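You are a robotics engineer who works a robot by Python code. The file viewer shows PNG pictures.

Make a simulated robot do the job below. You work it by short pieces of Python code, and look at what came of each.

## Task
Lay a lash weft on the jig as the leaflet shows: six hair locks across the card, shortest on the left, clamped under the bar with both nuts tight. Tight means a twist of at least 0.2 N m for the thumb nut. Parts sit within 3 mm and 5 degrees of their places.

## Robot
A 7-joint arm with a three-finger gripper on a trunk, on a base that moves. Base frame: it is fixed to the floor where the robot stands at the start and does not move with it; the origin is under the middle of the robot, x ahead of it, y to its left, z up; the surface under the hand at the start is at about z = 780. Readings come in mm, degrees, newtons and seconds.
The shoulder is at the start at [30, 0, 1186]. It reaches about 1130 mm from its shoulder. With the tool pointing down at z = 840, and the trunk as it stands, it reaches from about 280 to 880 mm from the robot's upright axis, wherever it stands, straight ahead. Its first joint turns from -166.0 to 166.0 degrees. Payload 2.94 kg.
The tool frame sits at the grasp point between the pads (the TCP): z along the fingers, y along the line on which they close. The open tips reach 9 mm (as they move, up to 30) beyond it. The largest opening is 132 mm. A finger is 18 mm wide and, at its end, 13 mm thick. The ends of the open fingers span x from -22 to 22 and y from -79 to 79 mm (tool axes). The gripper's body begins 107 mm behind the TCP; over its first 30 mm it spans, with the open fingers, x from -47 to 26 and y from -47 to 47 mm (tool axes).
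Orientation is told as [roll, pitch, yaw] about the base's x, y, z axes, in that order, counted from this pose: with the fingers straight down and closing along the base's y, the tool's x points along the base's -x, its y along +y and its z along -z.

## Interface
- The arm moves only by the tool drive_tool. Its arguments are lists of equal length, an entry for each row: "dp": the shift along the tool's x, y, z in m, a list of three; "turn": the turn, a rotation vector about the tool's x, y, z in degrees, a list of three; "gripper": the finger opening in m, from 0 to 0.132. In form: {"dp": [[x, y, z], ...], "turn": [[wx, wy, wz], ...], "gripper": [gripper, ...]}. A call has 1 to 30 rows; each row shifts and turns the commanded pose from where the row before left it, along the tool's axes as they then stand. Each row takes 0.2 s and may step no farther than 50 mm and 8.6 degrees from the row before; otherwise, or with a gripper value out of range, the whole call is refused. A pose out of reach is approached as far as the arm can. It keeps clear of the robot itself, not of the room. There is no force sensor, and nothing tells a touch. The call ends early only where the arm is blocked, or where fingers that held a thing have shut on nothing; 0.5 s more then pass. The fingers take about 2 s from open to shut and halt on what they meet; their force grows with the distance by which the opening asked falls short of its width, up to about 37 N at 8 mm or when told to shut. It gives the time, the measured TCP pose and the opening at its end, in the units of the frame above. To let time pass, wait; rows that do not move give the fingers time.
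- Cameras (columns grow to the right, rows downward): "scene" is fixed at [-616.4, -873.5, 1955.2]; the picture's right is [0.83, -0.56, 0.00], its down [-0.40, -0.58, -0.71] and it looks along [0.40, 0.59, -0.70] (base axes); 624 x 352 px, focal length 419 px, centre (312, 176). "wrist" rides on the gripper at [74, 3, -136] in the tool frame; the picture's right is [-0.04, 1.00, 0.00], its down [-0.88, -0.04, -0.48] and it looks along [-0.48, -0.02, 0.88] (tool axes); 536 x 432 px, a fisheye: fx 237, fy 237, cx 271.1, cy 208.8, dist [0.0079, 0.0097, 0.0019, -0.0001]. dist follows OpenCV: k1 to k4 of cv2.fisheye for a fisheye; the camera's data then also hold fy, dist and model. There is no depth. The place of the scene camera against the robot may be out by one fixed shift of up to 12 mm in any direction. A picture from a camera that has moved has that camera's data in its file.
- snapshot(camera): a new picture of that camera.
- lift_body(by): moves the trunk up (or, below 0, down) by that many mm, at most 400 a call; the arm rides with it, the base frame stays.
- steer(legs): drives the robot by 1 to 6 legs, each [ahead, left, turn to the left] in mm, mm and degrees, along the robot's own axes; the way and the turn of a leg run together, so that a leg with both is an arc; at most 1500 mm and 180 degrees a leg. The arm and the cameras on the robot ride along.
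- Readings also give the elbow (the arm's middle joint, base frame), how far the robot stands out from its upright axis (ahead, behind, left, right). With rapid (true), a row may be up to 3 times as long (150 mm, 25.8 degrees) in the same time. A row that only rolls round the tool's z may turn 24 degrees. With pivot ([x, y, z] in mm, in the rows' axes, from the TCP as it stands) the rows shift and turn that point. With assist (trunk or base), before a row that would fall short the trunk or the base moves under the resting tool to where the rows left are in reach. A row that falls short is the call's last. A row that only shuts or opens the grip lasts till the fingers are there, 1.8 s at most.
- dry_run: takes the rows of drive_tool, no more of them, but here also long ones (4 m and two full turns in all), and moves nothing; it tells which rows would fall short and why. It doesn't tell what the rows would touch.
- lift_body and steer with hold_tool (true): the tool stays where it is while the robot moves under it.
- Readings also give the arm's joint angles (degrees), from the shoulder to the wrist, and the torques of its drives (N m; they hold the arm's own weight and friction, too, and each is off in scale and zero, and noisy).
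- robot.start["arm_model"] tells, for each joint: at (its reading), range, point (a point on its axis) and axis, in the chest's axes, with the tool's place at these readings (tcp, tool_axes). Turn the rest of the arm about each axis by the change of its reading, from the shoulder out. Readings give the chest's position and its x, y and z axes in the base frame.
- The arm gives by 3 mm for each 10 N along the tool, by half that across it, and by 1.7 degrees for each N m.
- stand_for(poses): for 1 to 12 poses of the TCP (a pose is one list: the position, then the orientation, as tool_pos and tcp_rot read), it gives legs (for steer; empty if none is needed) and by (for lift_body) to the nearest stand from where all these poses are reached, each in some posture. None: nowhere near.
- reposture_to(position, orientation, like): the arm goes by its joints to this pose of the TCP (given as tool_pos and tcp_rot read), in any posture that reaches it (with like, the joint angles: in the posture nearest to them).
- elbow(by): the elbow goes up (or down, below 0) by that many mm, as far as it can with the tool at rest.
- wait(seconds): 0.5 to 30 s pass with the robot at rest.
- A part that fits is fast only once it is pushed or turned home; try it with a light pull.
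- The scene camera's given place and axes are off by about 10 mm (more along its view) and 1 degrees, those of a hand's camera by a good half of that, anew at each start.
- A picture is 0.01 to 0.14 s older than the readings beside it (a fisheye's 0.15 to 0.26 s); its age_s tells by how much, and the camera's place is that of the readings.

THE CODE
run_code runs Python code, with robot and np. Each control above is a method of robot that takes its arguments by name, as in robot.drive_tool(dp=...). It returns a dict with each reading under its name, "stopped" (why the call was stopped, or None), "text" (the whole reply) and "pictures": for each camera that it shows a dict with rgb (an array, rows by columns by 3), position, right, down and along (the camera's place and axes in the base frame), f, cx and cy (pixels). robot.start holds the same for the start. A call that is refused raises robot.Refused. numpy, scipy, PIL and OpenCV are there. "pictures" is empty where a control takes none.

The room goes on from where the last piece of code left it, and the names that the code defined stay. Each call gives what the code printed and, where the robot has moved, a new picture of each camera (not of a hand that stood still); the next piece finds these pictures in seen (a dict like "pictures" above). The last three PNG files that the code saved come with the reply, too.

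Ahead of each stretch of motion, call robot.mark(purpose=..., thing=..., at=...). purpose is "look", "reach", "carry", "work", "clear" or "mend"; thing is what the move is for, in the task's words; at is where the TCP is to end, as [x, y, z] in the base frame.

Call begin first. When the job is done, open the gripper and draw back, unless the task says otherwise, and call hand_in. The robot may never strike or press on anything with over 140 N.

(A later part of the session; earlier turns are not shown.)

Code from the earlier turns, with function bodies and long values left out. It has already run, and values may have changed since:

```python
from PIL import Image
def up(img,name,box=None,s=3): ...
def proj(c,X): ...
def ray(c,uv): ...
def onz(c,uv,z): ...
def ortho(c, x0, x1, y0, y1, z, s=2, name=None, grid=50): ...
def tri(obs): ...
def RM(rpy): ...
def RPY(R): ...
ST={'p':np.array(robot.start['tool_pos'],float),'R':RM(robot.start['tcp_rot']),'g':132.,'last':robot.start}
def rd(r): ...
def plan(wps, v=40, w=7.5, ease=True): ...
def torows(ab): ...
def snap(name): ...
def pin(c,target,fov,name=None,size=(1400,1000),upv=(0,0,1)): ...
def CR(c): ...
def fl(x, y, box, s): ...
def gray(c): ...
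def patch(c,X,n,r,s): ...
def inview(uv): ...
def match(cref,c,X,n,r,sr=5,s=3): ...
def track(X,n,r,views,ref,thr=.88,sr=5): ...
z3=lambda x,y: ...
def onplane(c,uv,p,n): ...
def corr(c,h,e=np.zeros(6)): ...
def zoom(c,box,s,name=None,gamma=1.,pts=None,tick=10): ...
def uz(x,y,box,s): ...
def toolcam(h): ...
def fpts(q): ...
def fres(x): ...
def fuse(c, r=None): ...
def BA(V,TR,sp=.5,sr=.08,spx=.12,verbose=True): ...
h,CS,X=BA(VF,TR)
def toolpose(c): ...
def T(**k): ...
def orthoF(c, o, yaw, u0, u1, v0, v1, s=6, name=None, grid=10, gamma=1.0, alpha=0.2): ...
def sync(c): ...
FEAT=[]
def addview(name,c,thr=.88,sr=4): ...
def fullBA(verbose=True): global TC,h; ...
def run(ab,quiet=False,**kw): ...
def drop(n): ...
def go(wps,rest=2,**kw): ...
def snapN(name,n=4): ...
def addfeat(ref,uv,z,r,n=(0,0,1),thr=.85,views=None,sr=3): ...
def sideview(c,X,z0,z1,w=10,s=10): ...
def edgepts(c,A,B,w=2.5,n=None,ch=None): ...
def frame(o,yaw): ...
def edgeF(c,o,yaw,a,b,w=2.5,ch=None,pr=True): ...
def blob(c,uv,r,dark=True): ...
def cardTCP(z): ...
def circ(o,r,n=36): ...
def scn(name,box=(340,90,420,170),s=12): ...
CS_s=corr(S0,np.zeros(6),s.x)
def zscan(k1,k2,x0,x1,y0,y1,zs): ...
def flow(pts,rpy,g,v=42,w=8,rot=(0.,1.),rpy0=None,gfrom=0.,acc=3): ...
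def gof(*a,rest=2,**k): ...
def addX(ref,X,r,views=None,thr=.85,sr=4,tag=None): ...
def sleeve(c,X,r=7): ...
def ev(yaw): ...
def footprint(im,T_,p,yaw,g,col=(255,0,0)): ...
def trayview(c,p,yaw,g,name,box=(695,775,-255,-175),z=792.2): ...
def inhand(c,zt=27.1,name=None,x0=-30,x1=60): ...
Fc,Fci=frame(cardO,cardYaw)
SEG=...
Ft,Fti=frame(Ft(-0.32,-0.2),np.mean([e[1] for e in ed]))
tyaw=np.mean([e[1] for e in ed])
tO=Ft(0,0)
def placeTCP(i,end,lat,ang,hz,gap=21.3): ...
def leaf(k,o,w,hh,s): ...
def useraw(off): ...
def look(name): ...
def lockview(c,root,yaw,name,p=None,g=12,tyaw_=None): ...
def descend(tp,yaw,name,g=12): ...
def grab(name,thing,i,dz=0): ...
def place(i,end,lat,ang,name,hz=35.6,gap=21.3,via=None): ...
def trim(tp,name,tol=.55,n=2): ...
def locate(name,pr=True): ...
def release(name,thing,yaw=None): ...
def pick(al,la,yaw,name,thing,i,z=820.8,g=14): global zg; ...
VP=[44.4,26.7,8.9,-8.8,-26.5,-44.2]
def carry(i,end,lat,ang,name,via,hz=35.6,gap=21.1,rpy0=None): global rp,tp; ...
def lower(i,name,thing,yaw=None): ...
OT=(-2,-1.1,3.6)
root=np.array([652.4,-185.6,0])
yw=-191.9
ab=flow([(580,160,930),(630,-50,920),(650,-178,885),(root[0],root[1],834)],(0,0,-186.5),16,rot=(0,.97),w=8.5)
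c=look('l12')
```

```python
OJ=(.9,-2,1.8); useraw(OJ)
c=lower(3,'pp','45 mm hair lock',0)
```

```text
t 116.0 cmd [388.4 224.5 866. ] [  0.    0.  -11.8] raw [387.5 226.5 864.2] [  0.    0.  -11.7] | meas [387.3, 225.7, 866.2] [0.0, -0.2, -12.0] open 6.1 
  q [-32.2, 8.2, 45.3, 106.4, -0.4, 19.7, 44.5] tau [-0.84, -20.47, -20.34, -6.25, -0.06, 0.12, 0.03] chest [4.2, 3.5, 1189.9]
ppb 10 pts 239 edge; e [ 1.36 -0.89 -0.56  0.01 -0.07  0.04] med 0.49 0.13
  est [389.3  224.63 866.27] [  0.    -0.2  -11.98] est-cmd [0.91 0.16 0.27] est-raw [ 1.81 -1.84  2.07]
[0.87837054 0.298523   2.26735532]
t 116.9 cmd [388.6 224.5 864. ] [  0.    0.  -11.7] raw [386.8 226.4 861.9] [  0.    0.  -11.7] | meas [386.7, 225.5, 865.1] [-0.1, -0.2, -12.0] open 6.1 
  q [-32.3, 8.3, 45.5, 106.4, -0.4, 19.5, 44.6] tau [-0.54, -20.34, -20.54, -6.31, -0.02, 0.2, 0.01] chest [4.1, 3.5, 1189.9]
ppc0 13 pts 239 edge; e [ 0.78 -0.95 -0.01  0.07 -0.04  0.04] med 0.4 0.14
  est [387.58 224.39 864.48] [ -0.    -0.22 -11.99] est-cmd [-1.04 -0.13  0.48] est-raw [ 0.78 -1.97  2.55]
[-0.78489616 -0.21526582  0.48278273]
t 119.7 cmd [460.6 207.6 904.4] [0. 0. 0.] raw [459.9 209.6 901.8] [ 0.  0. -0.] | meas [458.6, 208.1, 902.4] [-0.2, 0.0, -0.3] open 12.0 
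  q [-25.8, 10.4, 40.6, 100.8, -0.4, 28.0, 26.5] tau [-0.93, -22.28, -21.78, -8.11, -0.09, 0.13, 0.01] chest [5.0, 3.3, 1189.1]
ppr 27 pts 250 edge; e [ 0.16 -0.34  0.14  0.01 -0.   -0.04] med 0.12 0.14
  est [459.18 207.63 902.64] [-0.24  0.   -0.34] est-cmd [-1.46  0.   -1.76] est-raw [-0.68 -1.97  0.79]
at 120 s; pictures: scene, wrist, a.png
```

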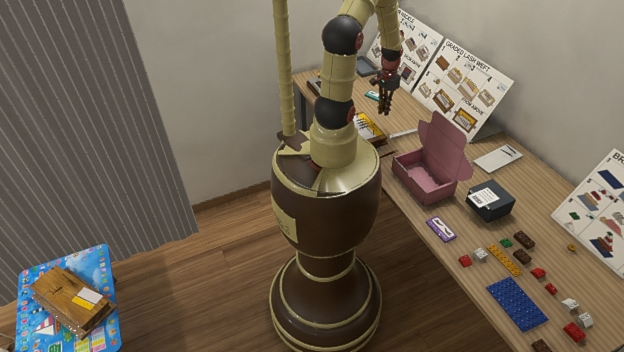

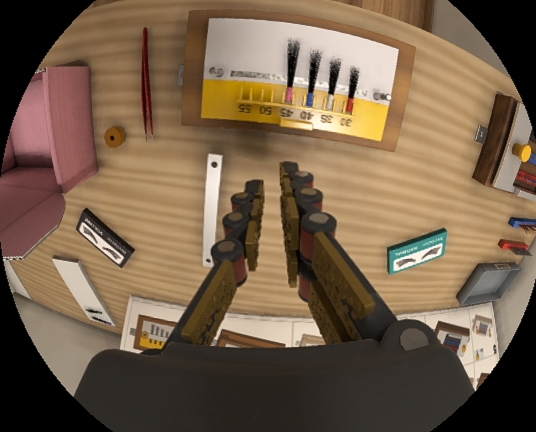

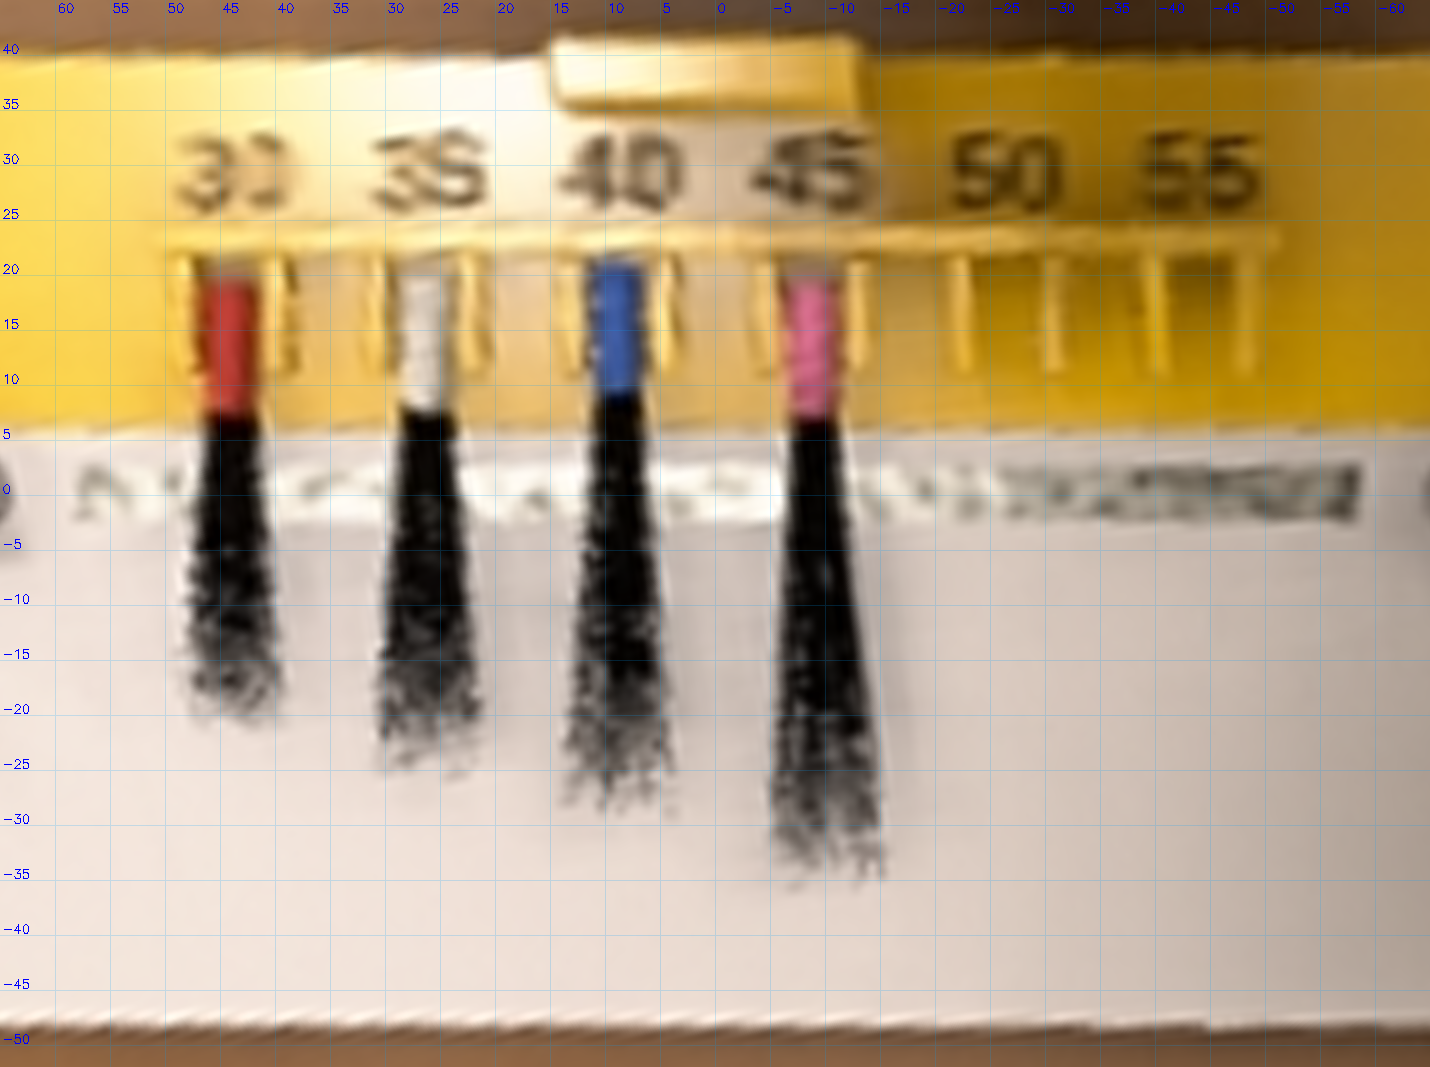

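```python
useraw(OT)
root=np.array([764.4,-197.3,0]); yw=93.1
robot.mark(purpose='reach',thing='50 mm hair lock',at=[764.4,-198,820.8])
gof([(580,140,930),(630,-80,920),(745,-200,890),(root[0],root[1]-1,865),(root[0],root[1]-1,834)],(0,0,yw),15,rot=(0,.9),rest=4)
c=look('l13'); lockview(c,root,yw,'a.png',ST['p'],15);
```

```text
t 125.0 cmd [ 764.4 -198.3  834. ] [ 0.   0.  93.1] raw [ 766.4 -197.2  830.4] [ 0.   0.  93.1] | meas [765.0, -199.3, 832.3] [0.0, -0.1, 93.0] open 14.6 
  q [15.3, 54.0, 22.2, 52.9, 0.2, 50.5, -108.4] tau [-0.75, -38.16, -27.76, -12.69, -0.05, 0.17, 0.05] chest [7.4, -1.0, 1188.8]
l13 14 pts 243 edge; e [-0.66 -0.62  1.18 -0.06  0.04  0.1 ] med 0.52 0.17
  est [ 764.47 -199.67  833.01] [-0.03 -0.04 93.09] est-cmd [ 0.07 -1.37 -0.99] est-raw [-1.93 -2.47  2.61]
at 125 s; pictures: scene, wrist, a.png
```

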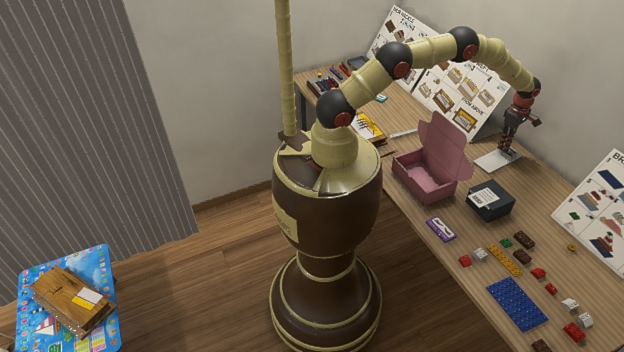

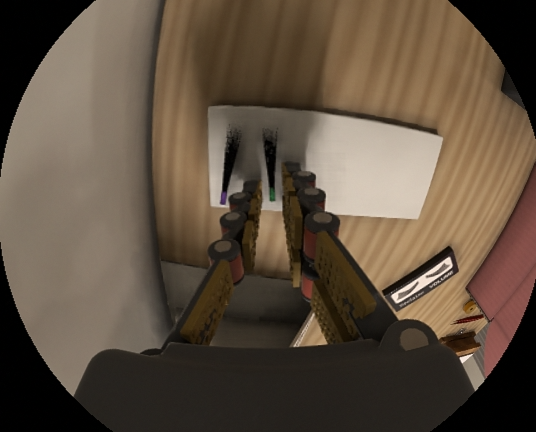

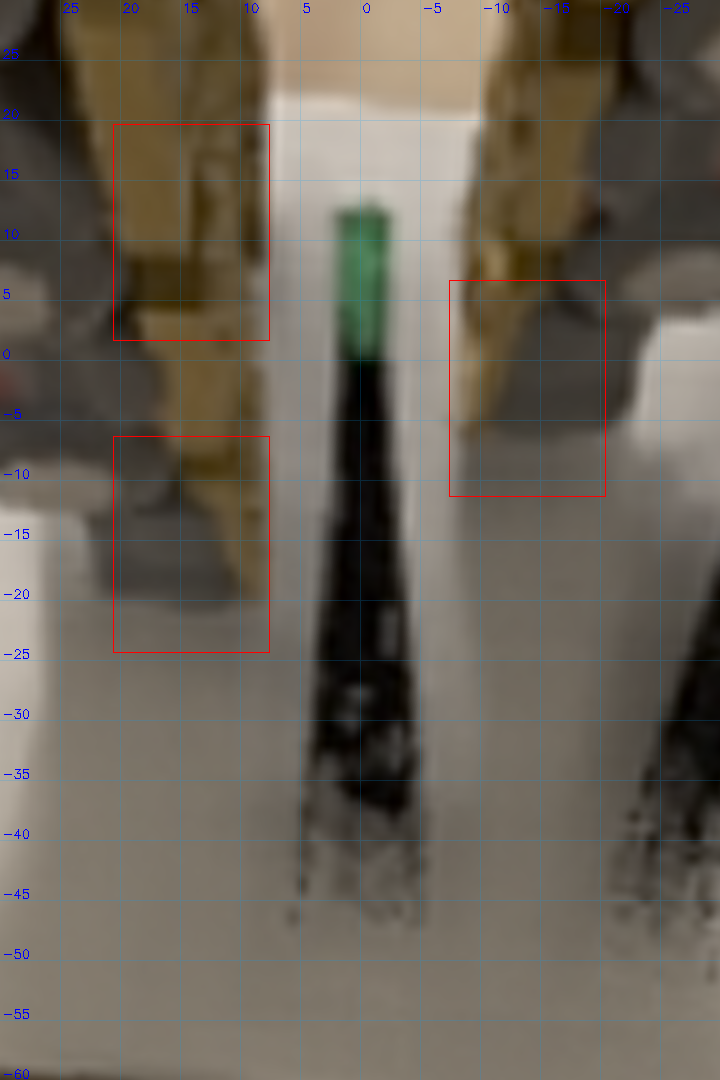

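```python
pick(-2.8,0,yw,'green','50 mm hair lock',4,g=15)
```

```text
t 126.4 cmd [ 764.6 -200.1  820.8] [ 0.   0.  93.1] raw [ 766.5 -197.6  818.2] [ 0.   0.  93.1] | meas [766.4, -199.1, 820.8] [0.0, -0.1, 93.0] open 14.6 
  q [15.3, 55.0, 22.3, 52.4, 0.3, 49.9, -108.5] tau [-0.48, -38.84, -27.43, -11.92, -0.06, 0.15, 0.01] chest [7.6, -1.2, 1188.8]
greend 14 pts 255 edge; e [-1.13 -0.07  0.06 -0.07  0.04  0.24] med 0.65 0.18
  est [ 764.39 -199.62  821.19] [-0.01 -0.03 93.17] est-cmd [-0.16  0.48  0.39] est-raw [-2.08 -1.99  3.  ]
err [0.48340885 0.13177567 0.38924461]
t 127.8 cmd [ 764.4 -199.6  821.2] [ 0.   0.  93.1] raw [ 766.5 -197.6  818.2] [ 0.   0.  93.1] | meas [765.8, -199.7, 821.4] [0.1, -0.1, 92.9] open 0.1 
  q [15.3, 55.1, 22.1, 52.3, 0.2, 50.2, -108.4] tau [-0.44, -36.36, -26.41, -11.77, -0.05, 0.01, 0.0] chest [6.9, -1.0, 1188.8]
greeng 14 pts 262 edge; e [-0.87  0.27  0.04 -0.08  0.06  0.24] med 0.66 0.22
  est [ 764.39 -199.4   822.74] [ 0.12 -0.01 93.14] est-cmd [-0.    0.22  1.55] est-raw [-2.09 -1.77  4.55]
t 129.1 cmd [ 762.4 -198.6  845.2] [ 0.   0.  93.1] raw [ 764.5 -196.9  840.6] [ 0.   0.  93.1] | meas [764.7, -198.3, 843.2] [0.1, -0.2, 93.0] open 0.1 
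  q [15.3, 52.8, 22.2, 53.6, 0.3, 51.0, -108.4] tau [-1.17, -38.91, -28.02, -12.32, -0.02, 0.32, 0.03] chest [7.6, -1.1, 1188.7]
greenh 14 pts 245 edge; e [-1.59 -0.61  0.4  -0.08  0.07  0.1 ] med 0.37 0.14
  est [ 762.52 -198.65  843.57] [ 0.09 -0.11 93.08] est-cmd [ 0.13 -0.03 -1.62] est-raw [-1.96 -1.8   2.93]
zg 822.740433833807
at 129 s; pictures: scene, wrist, a.png, b.png
```

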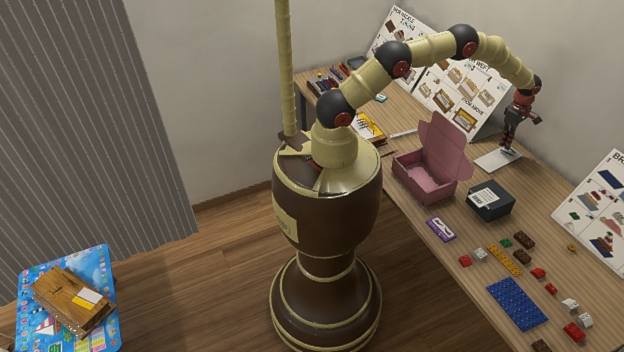

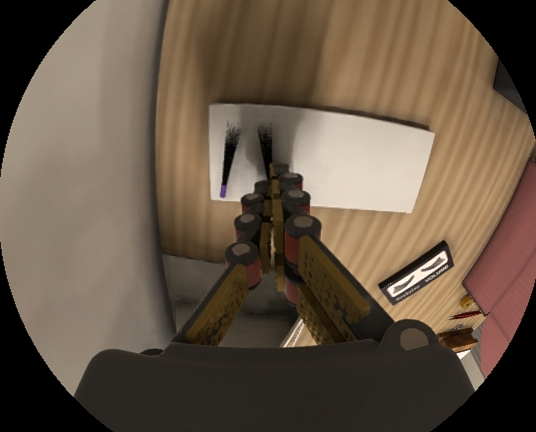

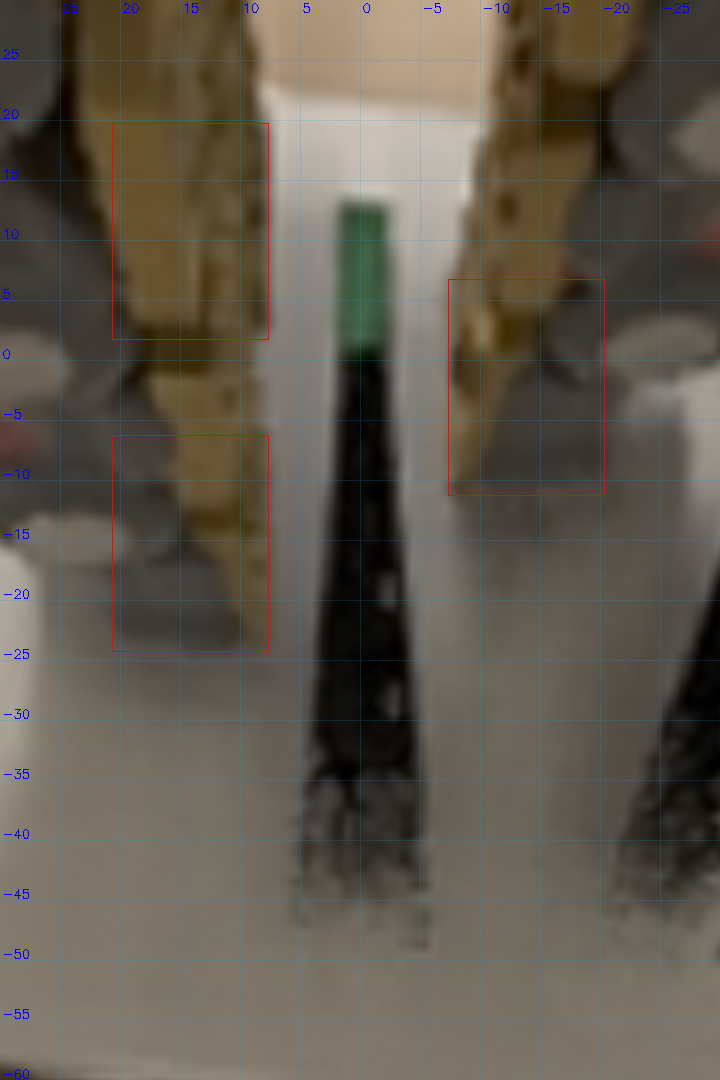

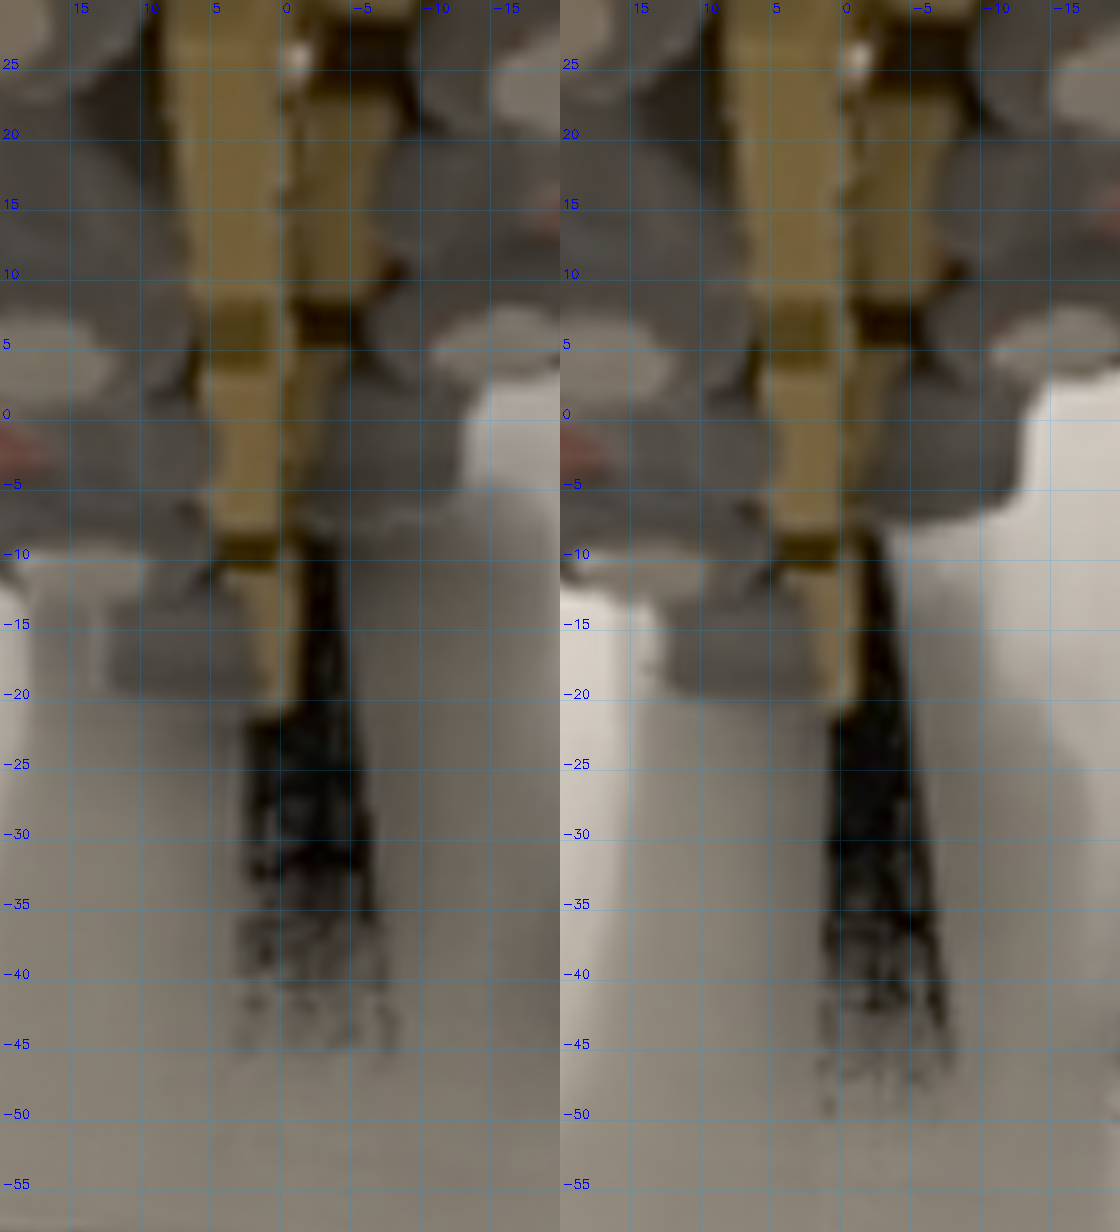

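```python
def grab(name,thing,i,dz=0):
    p=ST['p']+[0,0,dz]
    r=go(([(p,None,None)] if abs(dz)>.01 else [])+[(p,None,0)],rest=1); c0=look(name+'g'); zg=ST['p'][2]
    if r['opening']<4: print('missed'); return zg
    robot.mark(purpose='carry',thing=thing,at=Fc(9,VP[i],35).round(1).tolist())
    go([(p+[0,0,4],None,0,4),(p+[-2,1,24],None,0,10)],rest=1); c=look(name+'h')
    Image.fromarray(np.hstack([inhand(q,zg-792.1,x0=-30,x1=58) for q in(c0,c)])).save('b.png'); print('zg',zg); return zg
robot.mark(purpose='mend',thing='50 mm hair lock',at=[764.6,-200,819.6])
go([((764.6,-200,830),(0,0,94),15,3.5)],rest=2)
c=look('l14'); lockview(c,root,yw,'a.png',ST['p'],15,94);
```

```text
t 130.4 cmd [ 764.6 -200.   830. ] [ 0.  0. 94.] raw [ 766.6 -198.2  827.1] [ 0.  0. 94.] | meas [765.6, -200.8, 832.3] [-0.1, -0.2, 94.0] open 15.0 
  q [15.4, 54.2, 22.1, 52.7, 0.3, 50.6, -109.5] tau [-0.36, -38.79, -27.45, -12.15, -0.11, 0.14, -0.03] chest [7.6, -1.1, 1188.8]
l14 14 pts 242 edge; e [-0.98  0.09 -0.36 -0.05  0.04  0.18] med 0.54 0.13
  est [ 764.65 -200.81  831.23] [-0.06 -0.13 94.12] est-cmd [ 0.05 -0.81  1.23] est-raw [-1.9  -2.61  4.16]
at 130 s; pictures: scene, wrist, a.png
```

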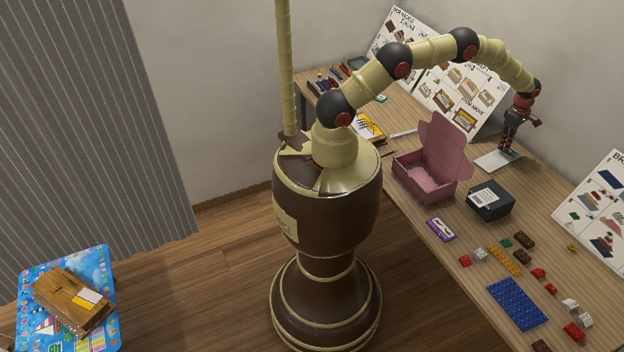

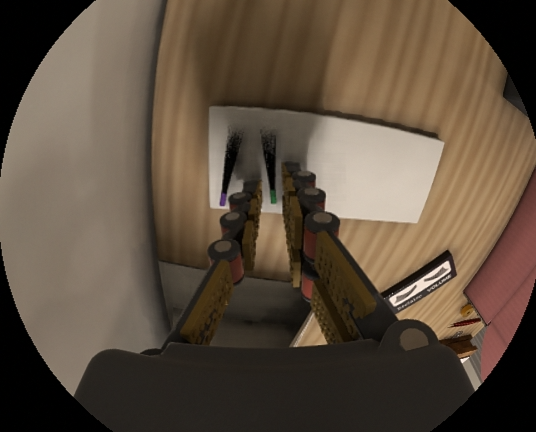

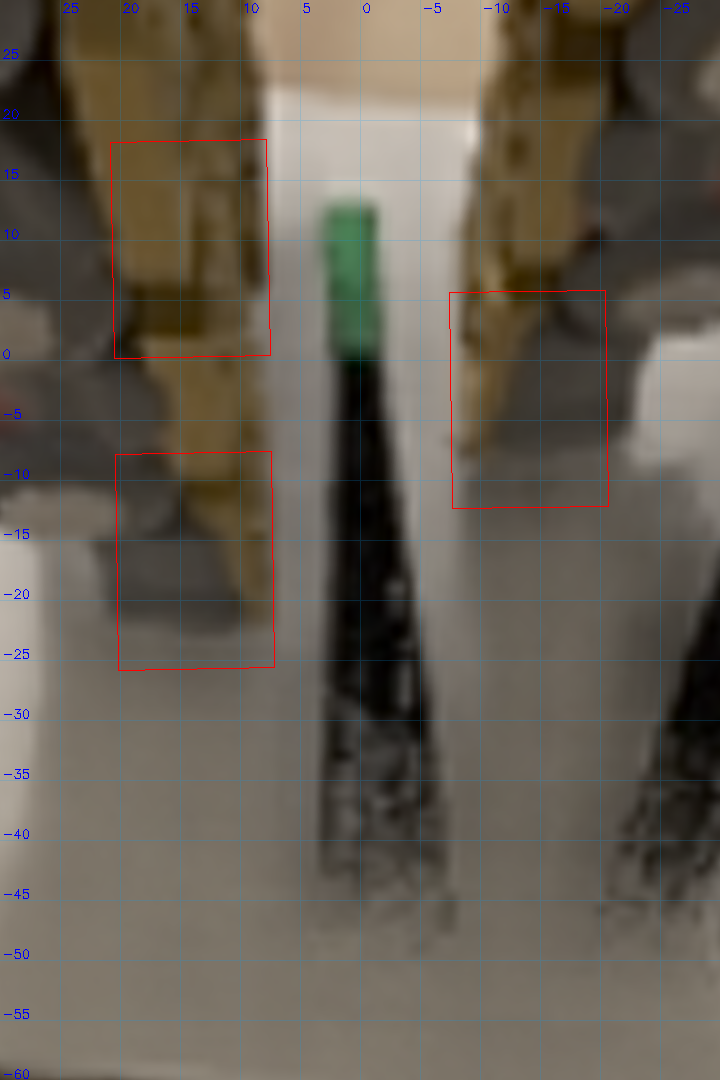

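```python
pick(-2.3,0,94,'green2','50 mm hair lock',4,z=819.7,g=15)
```

```text
t 131.9 cmd [ 764.5 -199.6  819.7] [ 0.  0. 94.] raw [ 766.4 -197.   815.5] [ 0.  0. 94.] | meas [766.3, -199.8, 820.0] [0.0, -0.1, 93.9] open 15.0 
  q [15.2, 55.4, 22.1, 52.1, 0.1, 50.1, -109.3] tau [-0.83, -36.46, -26.71, -12.01, -0.15, 0.12, 0.02] chest [7.1, -1.0, 1188.8]
green2d 14 pts 254 edge; e [-1.19  0.33  0.15 -0.05  0.01  0.21] med 0.48 0.16
  est [ 764.84 -198.93  820.52] [ 0.03 -0.06 94.12] est-cmd [0.32 0.66 0.82] est-raw [-1.59 -1.94  4.98]
err [ 0.64630394 -0.35384765  0.81638711]
t 133.2 cmd [ 764.8 -198.9  819.7] [ 0.  0. 94.] raw [ 766.4 -197.   814.7] [ 0.  0. 94.] | meas [766.7, -199.3, 819.2] [0.0, -0.1, 94.0] open 6.8 
  q [15.2, 55.4, 22.2, 52.1, 0.1, 49.9, -109.2] tau [-0.72, -36.98, -26.43, -11.88, 0.08, -0.15, -0.02] chest [7.0, -1.0, 1188.8]
green2g 9 pts 256 edge; e [-0.35 -0.2   4.72 -0.14 -0.02  0.54] med 2.19 0.33
  est [ 765.3  -199.69  824.03] [-0.02  0.1  94.52] est-cmd [ 0.45 -0.76  4.33] est-raw [-1.13 -2.7   9.31]
t 134.5 cmd [ 762.8 -197.9  843.7] [ 0.  0. 94.] raw [ 764.  -195.2  834.4] [ 0.  0. 94.] | meas [765.3, -199.0, 838.5] [0.0, 0.1, 93.9] open 6.8 
  q [15.2, 53.1, 22.3, 53.6, 0.0, 50.5, -109.1] tau [-0.15, -38.72, -27.54, -12.34, 0.01, 0.2, -0.03] chest [7.5, -1.0, 1188.7]
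green2h 8 pts 243 edge; e [-4.11 -0.71  0.66 -0.05  0.08  0.42] med 2.58 0.15
  est [ 760.12 -198.72  839.57] [ 0.04  0.16 94.37] est-cmd [-2.72 -0.79 -4.13] est-raw [-3.85 -3.49  5.19]
zg 824.0336900116655
at 135 s; pictures: scene, wrist, a.png, b.png
```

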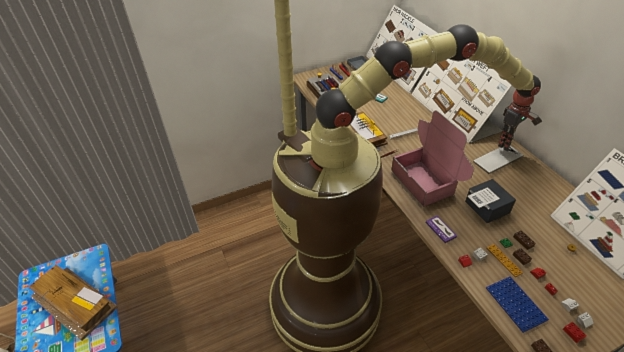

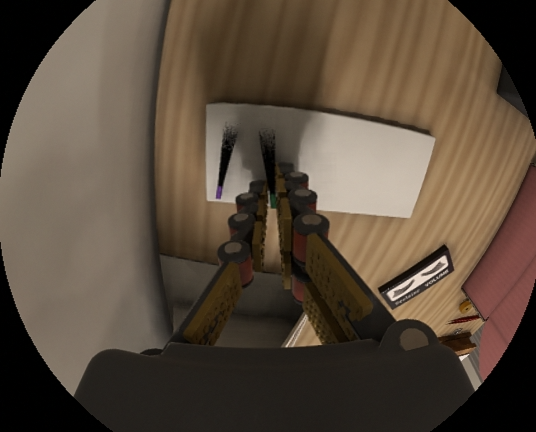

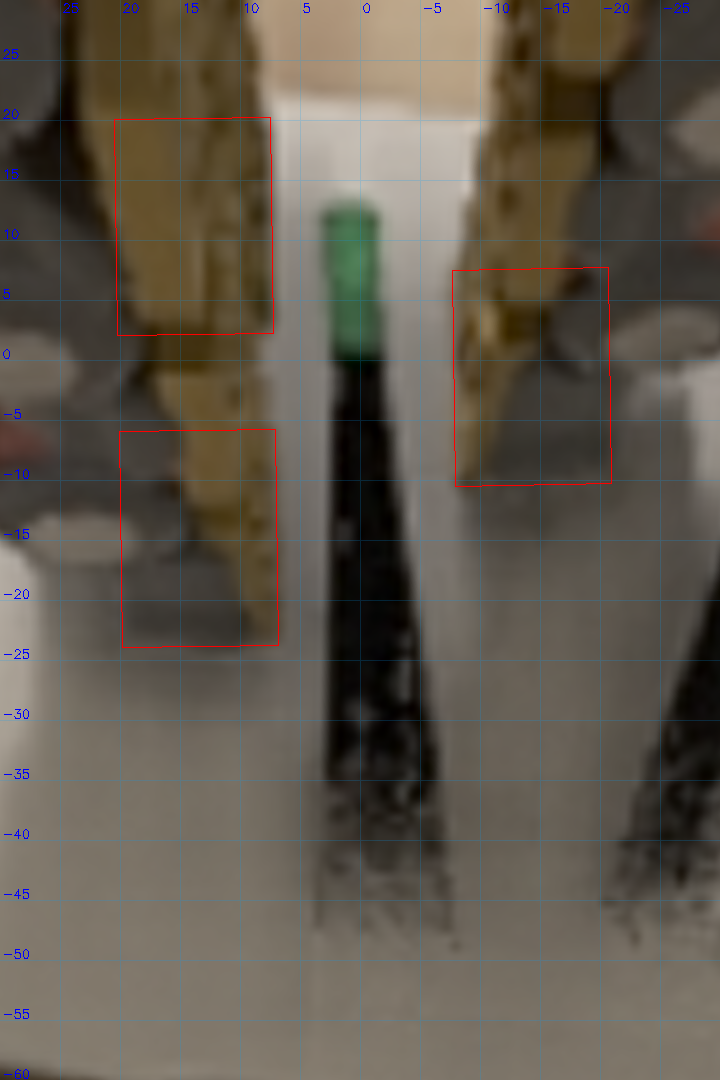

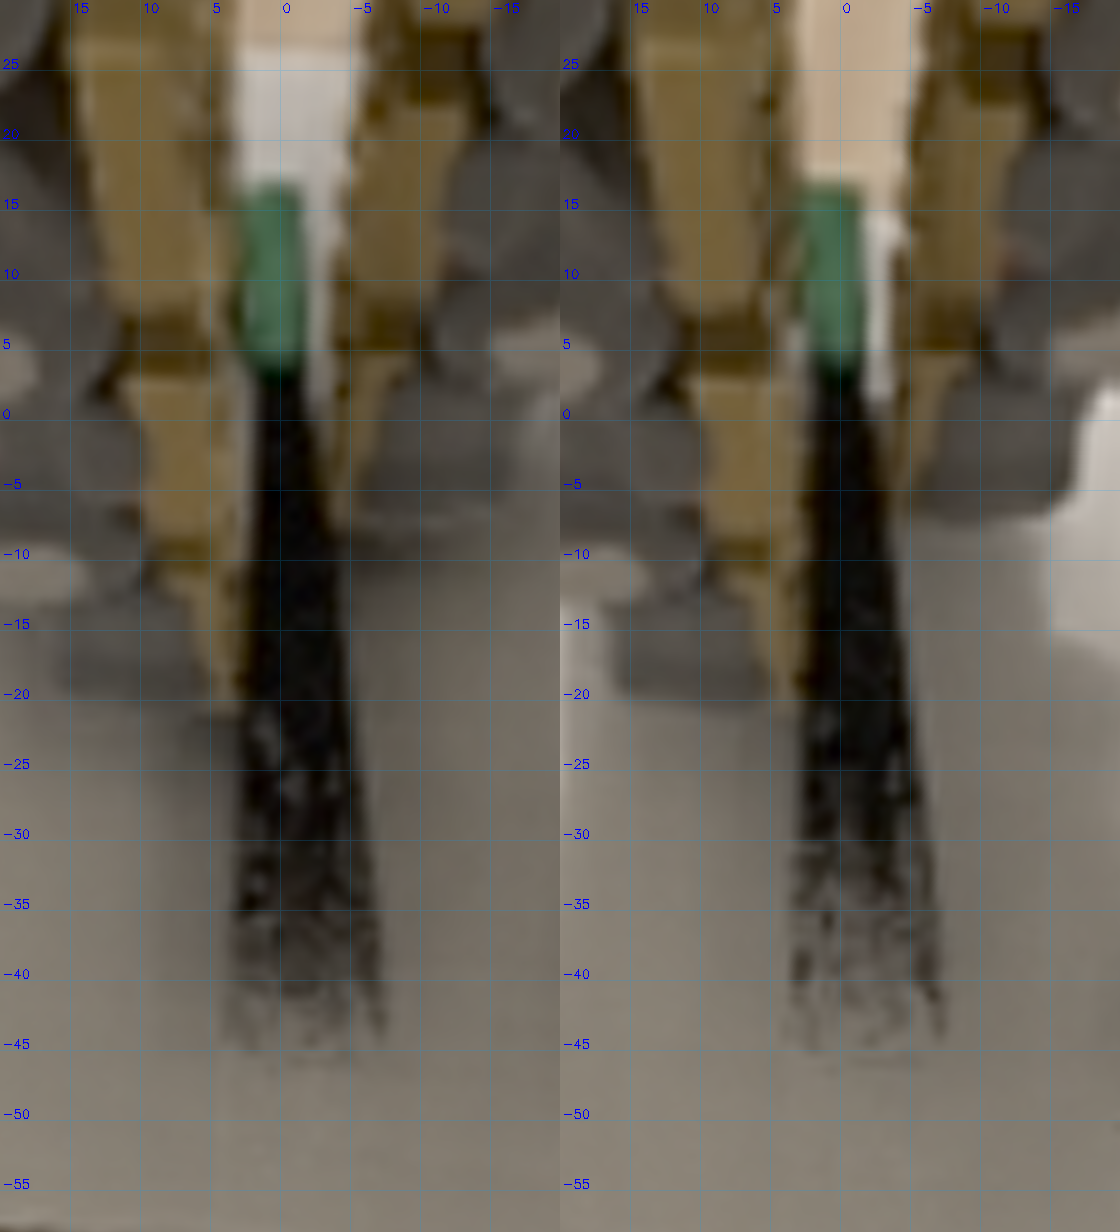

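```python
for f in FEAT:
    if f['X'][0]>605 and -270<f['X'][1]<-160: f['live']=False; f['obs'].pop('green2g',None); f['obs'].pop('green2h',None)
trayseg=SEG.pop('tray')
for k in('greenh','green2h'):
    c=locate(k); print(toolpose(c)[0],np.round([edgeF(c,tO,tyaw,a,b,w=6,pr=False) for a,b in[((-95,-42.3),(-35,-42.3)),((-95,42.3),(-45,42.3)),((-99,38),(-99,-38)),((101,38),(101,-38))]],2).tolist())
zg=819.5
Image.fromarray(inhand(c,zg-792.1,x0=-30,x1=58)).save('a.png')
carry(4,13.0,.55,2.7,'pg',[(755,-197,890)],hz=34.6,gap=20.9)
```

```text
greenh 14 pts 0 edge; e [-1.67 -0.34 -0.23 -0.01  0.   -0.08] med 0.17 None
[ 762.83018271 -198.22248192  843.0215345 ] [[-42.12, -3.41], [41.74, -3.14], [-98.51, -3.42], [99.62, -3.49]]
green2h 8 pts 0 edge; e [-0.03 -0.11  0.63  0.01  0.   -0.  ] med 0.08 None
[ 764.90549353 -197.97249093  839.60746767] [[-41.01, -3.69], [43.4, -3.47], [-94.57, -3.75], [104.13, -3.4]]
t 139.6 cmd [382.5 207.5 876. ] [  0.    0.  -11.8] raw [382.5 209.7 874.3] [  0.    0.  -11.8] | meas [382.7, 208.3, 878.4] [-0.2, 0.0, -11.8] open 6.8 
  q [-30.6, 5.5, 45.6, 108.5, -0.4, 20.2, 42.9] tau [-0.14, -19.35, -20.23, -6.38, -0.04, 0.24, -0.06] chest [4.2, 2.6, 1187.4]
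pga 16 pts 224 edge; e [ 1.06  0.32 -0.73  0.05 -0.09 -0.02] med 0.31 0.13
  est [384.08 208.67 877.4 ] [ -0.05  -0.14 -11.84] est-cmd [1.55 1.15 1.4 ] est-raw [ 1.55 -1.05  3.1 ]
[ 1.34857769  1.38428789 14.39585355]
at 140 s; pictures: scene, wrist, a.png, b.png
```

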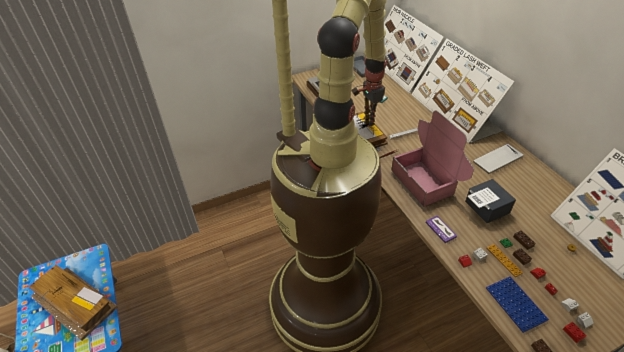

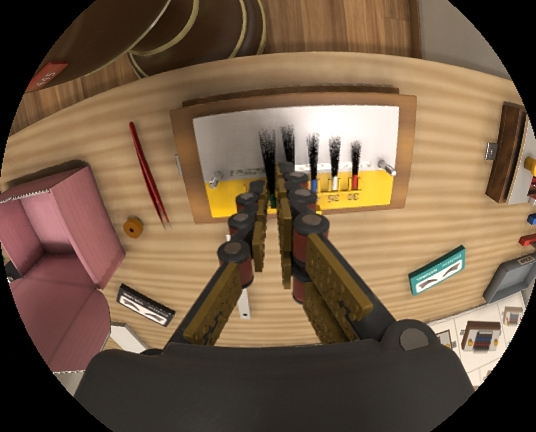

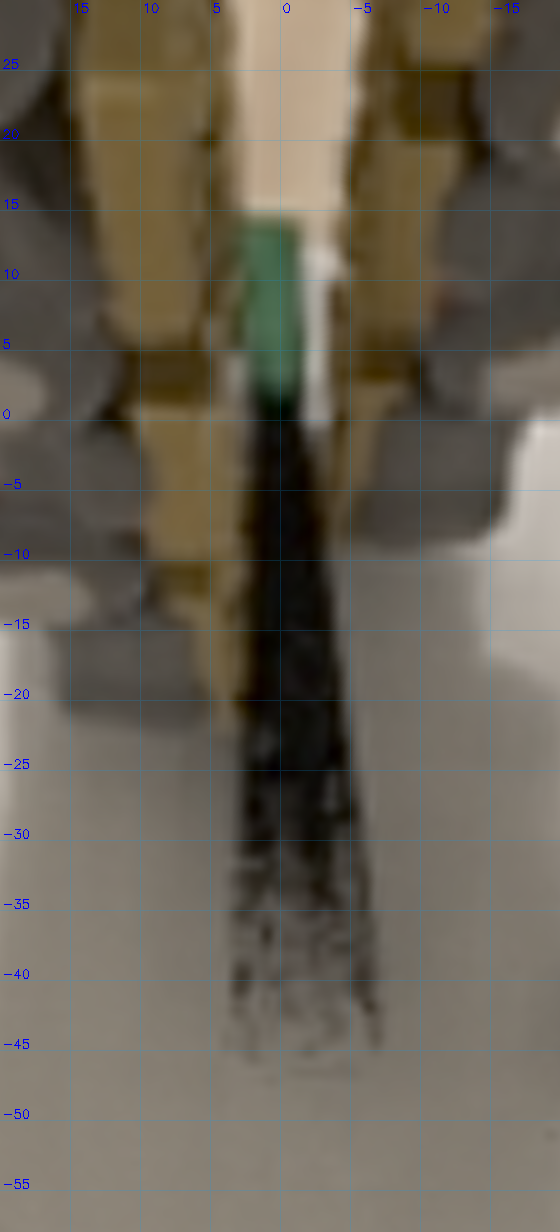

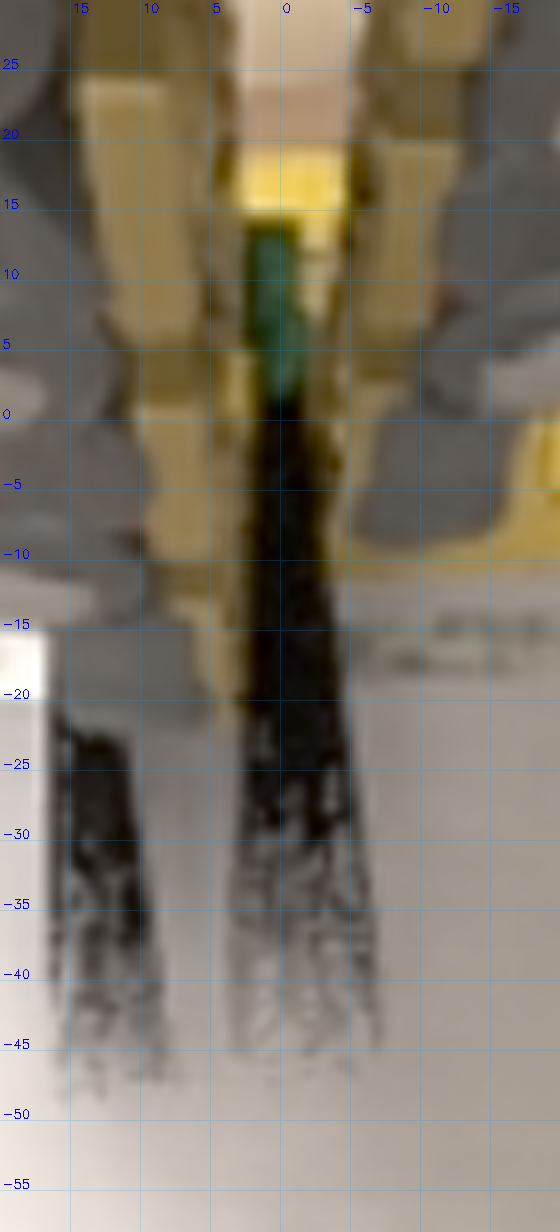

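```python
useraw((1.1,-1.7,2.6))
tp,rp=placeTCP(4,12.9,.5,2.4,34.7,20.9)
c=lower(4,'pg','50 mm hair lock',0)
```

```text
t 141.1 cmd [382.6 207.5 865.1] [  0.    0.  -11.5] raw [381.5 209.2 862.5] [  0.    0.  -11.5] | meas [382.8, 207.2, 863.2] [-0.2, 0.0, -11.8] open 6.8 
  q [-30.5, 6.9, 46.5, 107.8, -0.5, 18.7, 42.8] tau [-0.64, -19.73, -20.4, -6.24, -0.09, 0.13, 0.01] chest [4.2, 2.5, 1187.4]
pgb 11 pts 234 edge; e [ 0.64  0.17  0.81  0.06 -0.09 -0.05] med 0.48 0.13
  est [383.47 206.82 864.22] [ -0.08  -0.13 -11.86] est-cmd [ 0.84 -0.69 -0.88] est-raw [ 1.94 -2.39  1.72]
[ 0.93894798 -0.55078031  1.12403801]
t 142.0 cmd [382.8 207.3 863.1] [  0.    0.  -11.5] raw [380.9 209.7 861.4] [  0.    0.  -11.5] | meas [380.8, 208.1, 863.4] [-0.2, 0.0, -11.7] open 6.8 
  q [-30.7, 7.0, 46.6, 107.7, -0.5, 18.5, 43.0] tau [-0.1, -19.76, -20.14, -6.16, 0.06, 0.21, -0.06] chest [4.2, 2.6, 1187.4]
pgc0 12 pts 235 edge; e [ 1.46 -0.2  -0.04  0.06 -0.11 -0.08] med 0.46 0.16
  est [382.46 208.15 862.93] [ -0.11  -0.13 -11.88] est-cmd [-0.38  0.81 -0.17] est-raw [ 1.56 -1.58  1.56]
[-0.27255438  0.60221208 -0.1678641 ]
t 144.6 cmd [458.  191.  904.4] [0. 0. 0.] raw [456.4 192.6 902.8] [0. 0. 0.] | meas [455.7, 191.8, 905.3] [-0.2, 0.0, -0.3] open 12.0 
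  q [-24.3, 8.8, 41.3, 102.0, -0.4, 27.6, 24.9] tau [-0.94, -21.84, -21.53, -7.94, -0.13, 0.11, 0.03] chest [5.2, 1.6, 1189.5]
pgr 22 pts 244 edge; e [ 0.17  0.54 -0.69 -0.04 -0.02  0.03] med 0.17 0.13
  est [455.94 192.13 905.17] [-0.23 -0.04 -0.3 ] est-cmd [-2.04  1.14  0.77] est-raw [-0.48 -0.45  2.32]
at 145 s; pictures: scene, wrist, a.png
```

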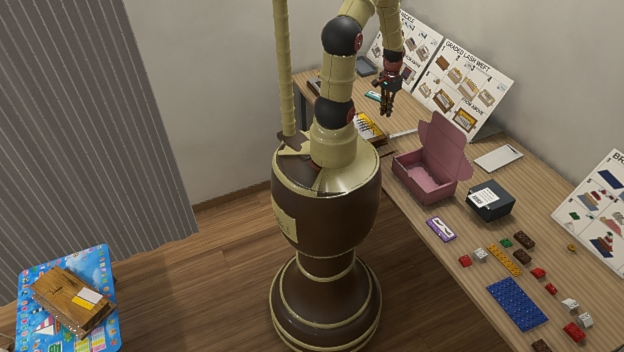

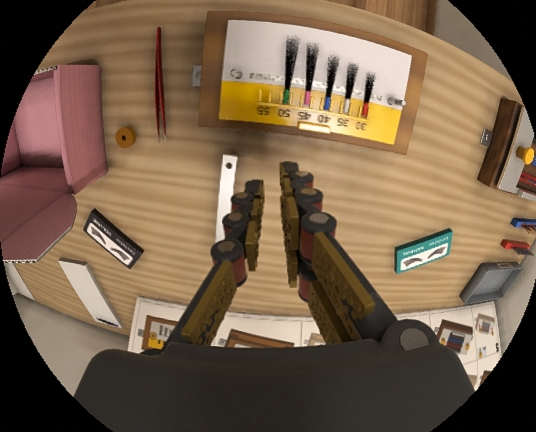

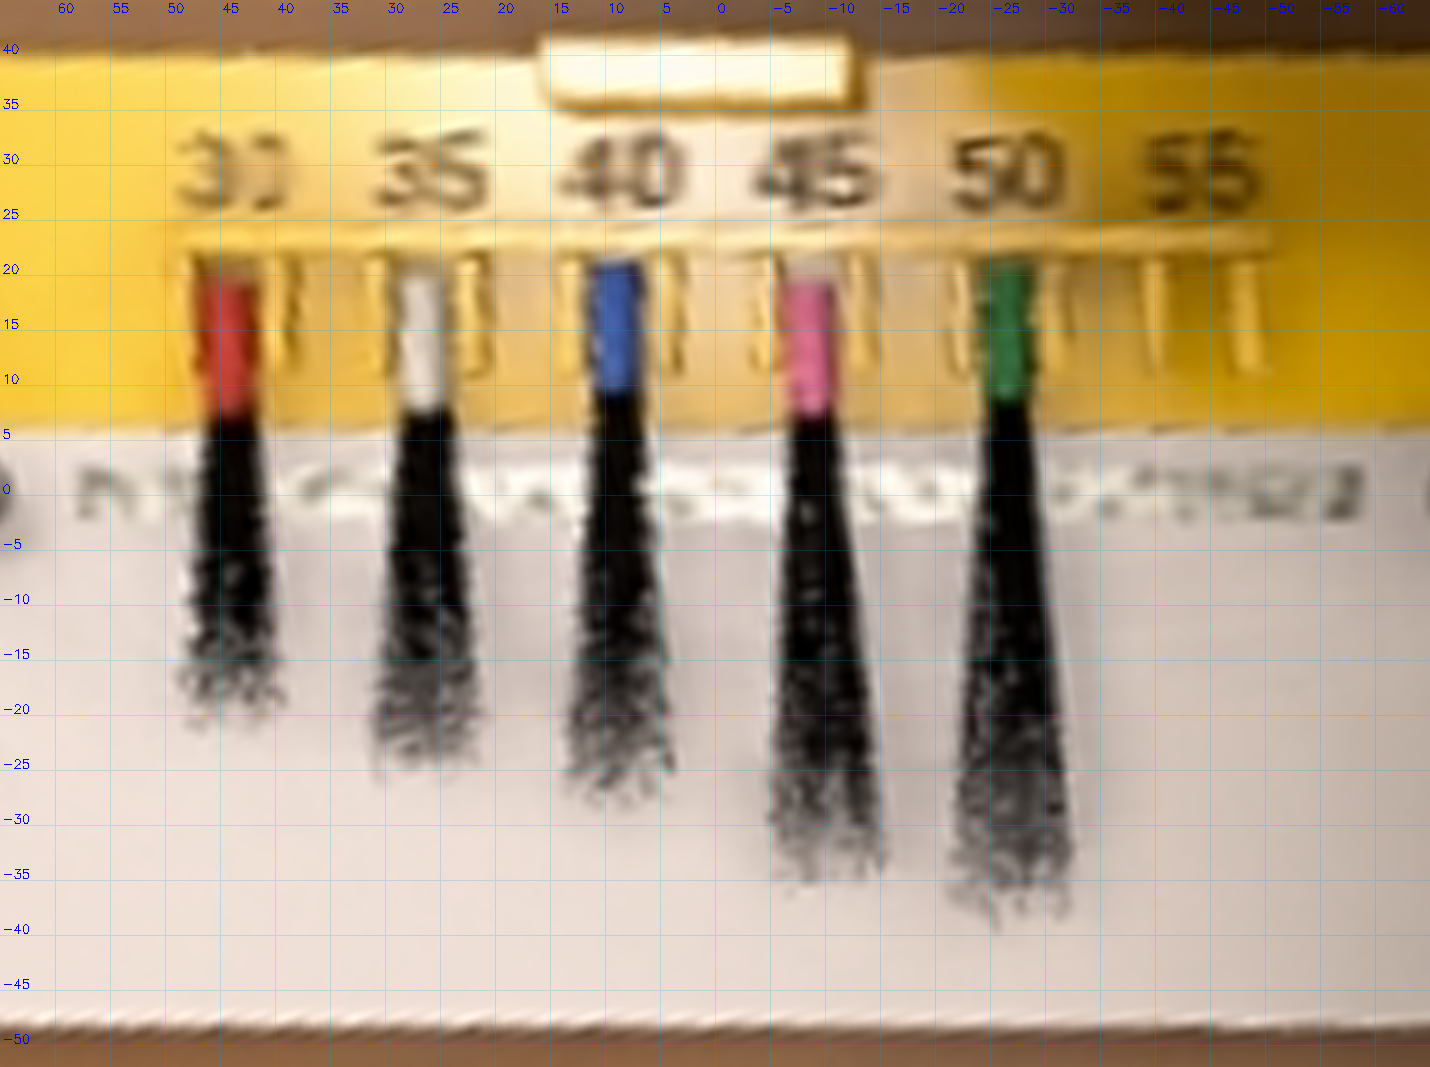

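```python
c=CS['green2h']
Ft2,_=frame(Ft(4.75,1.6),tyaw-.3); SEG['tray']=[(Ft2(*Fti(a)),Ft2(*Fti(b))) for a,b in trayseg]
c=locate('green2h')
orthoF(c,(0,0,777.7),0,760,940,-330,-70,5,'a.png')
root=np.array([808.4,-190.6,0]); yw=79.5
lockview(c,root,yw,'b.png');
# gripper outline in the scene picture
d=scn('c.png',(360,30,430,130),10); print([ (proj(CS_s,ST['p']+[0,0,z]).round(1),round(419.1/((ST['p']+[0,0,z]-CS_s['position'])@CS_s['along']),3)) for z in(120,200,270)])
```

```text
green2h 8 pts 243 edge; e [ 0.2   0.49  0.78 -0.06  0.01  0.19] med 0.26 0.16
[(array([390.3,  84.7]), np.float64(0.245)), (array([392.5,  67.1]), np.float64(0.253)), (array([394.5,  50.7]), np.float64(0.261))]
at 145 s; pictures: a.png, b.png, c.png
```

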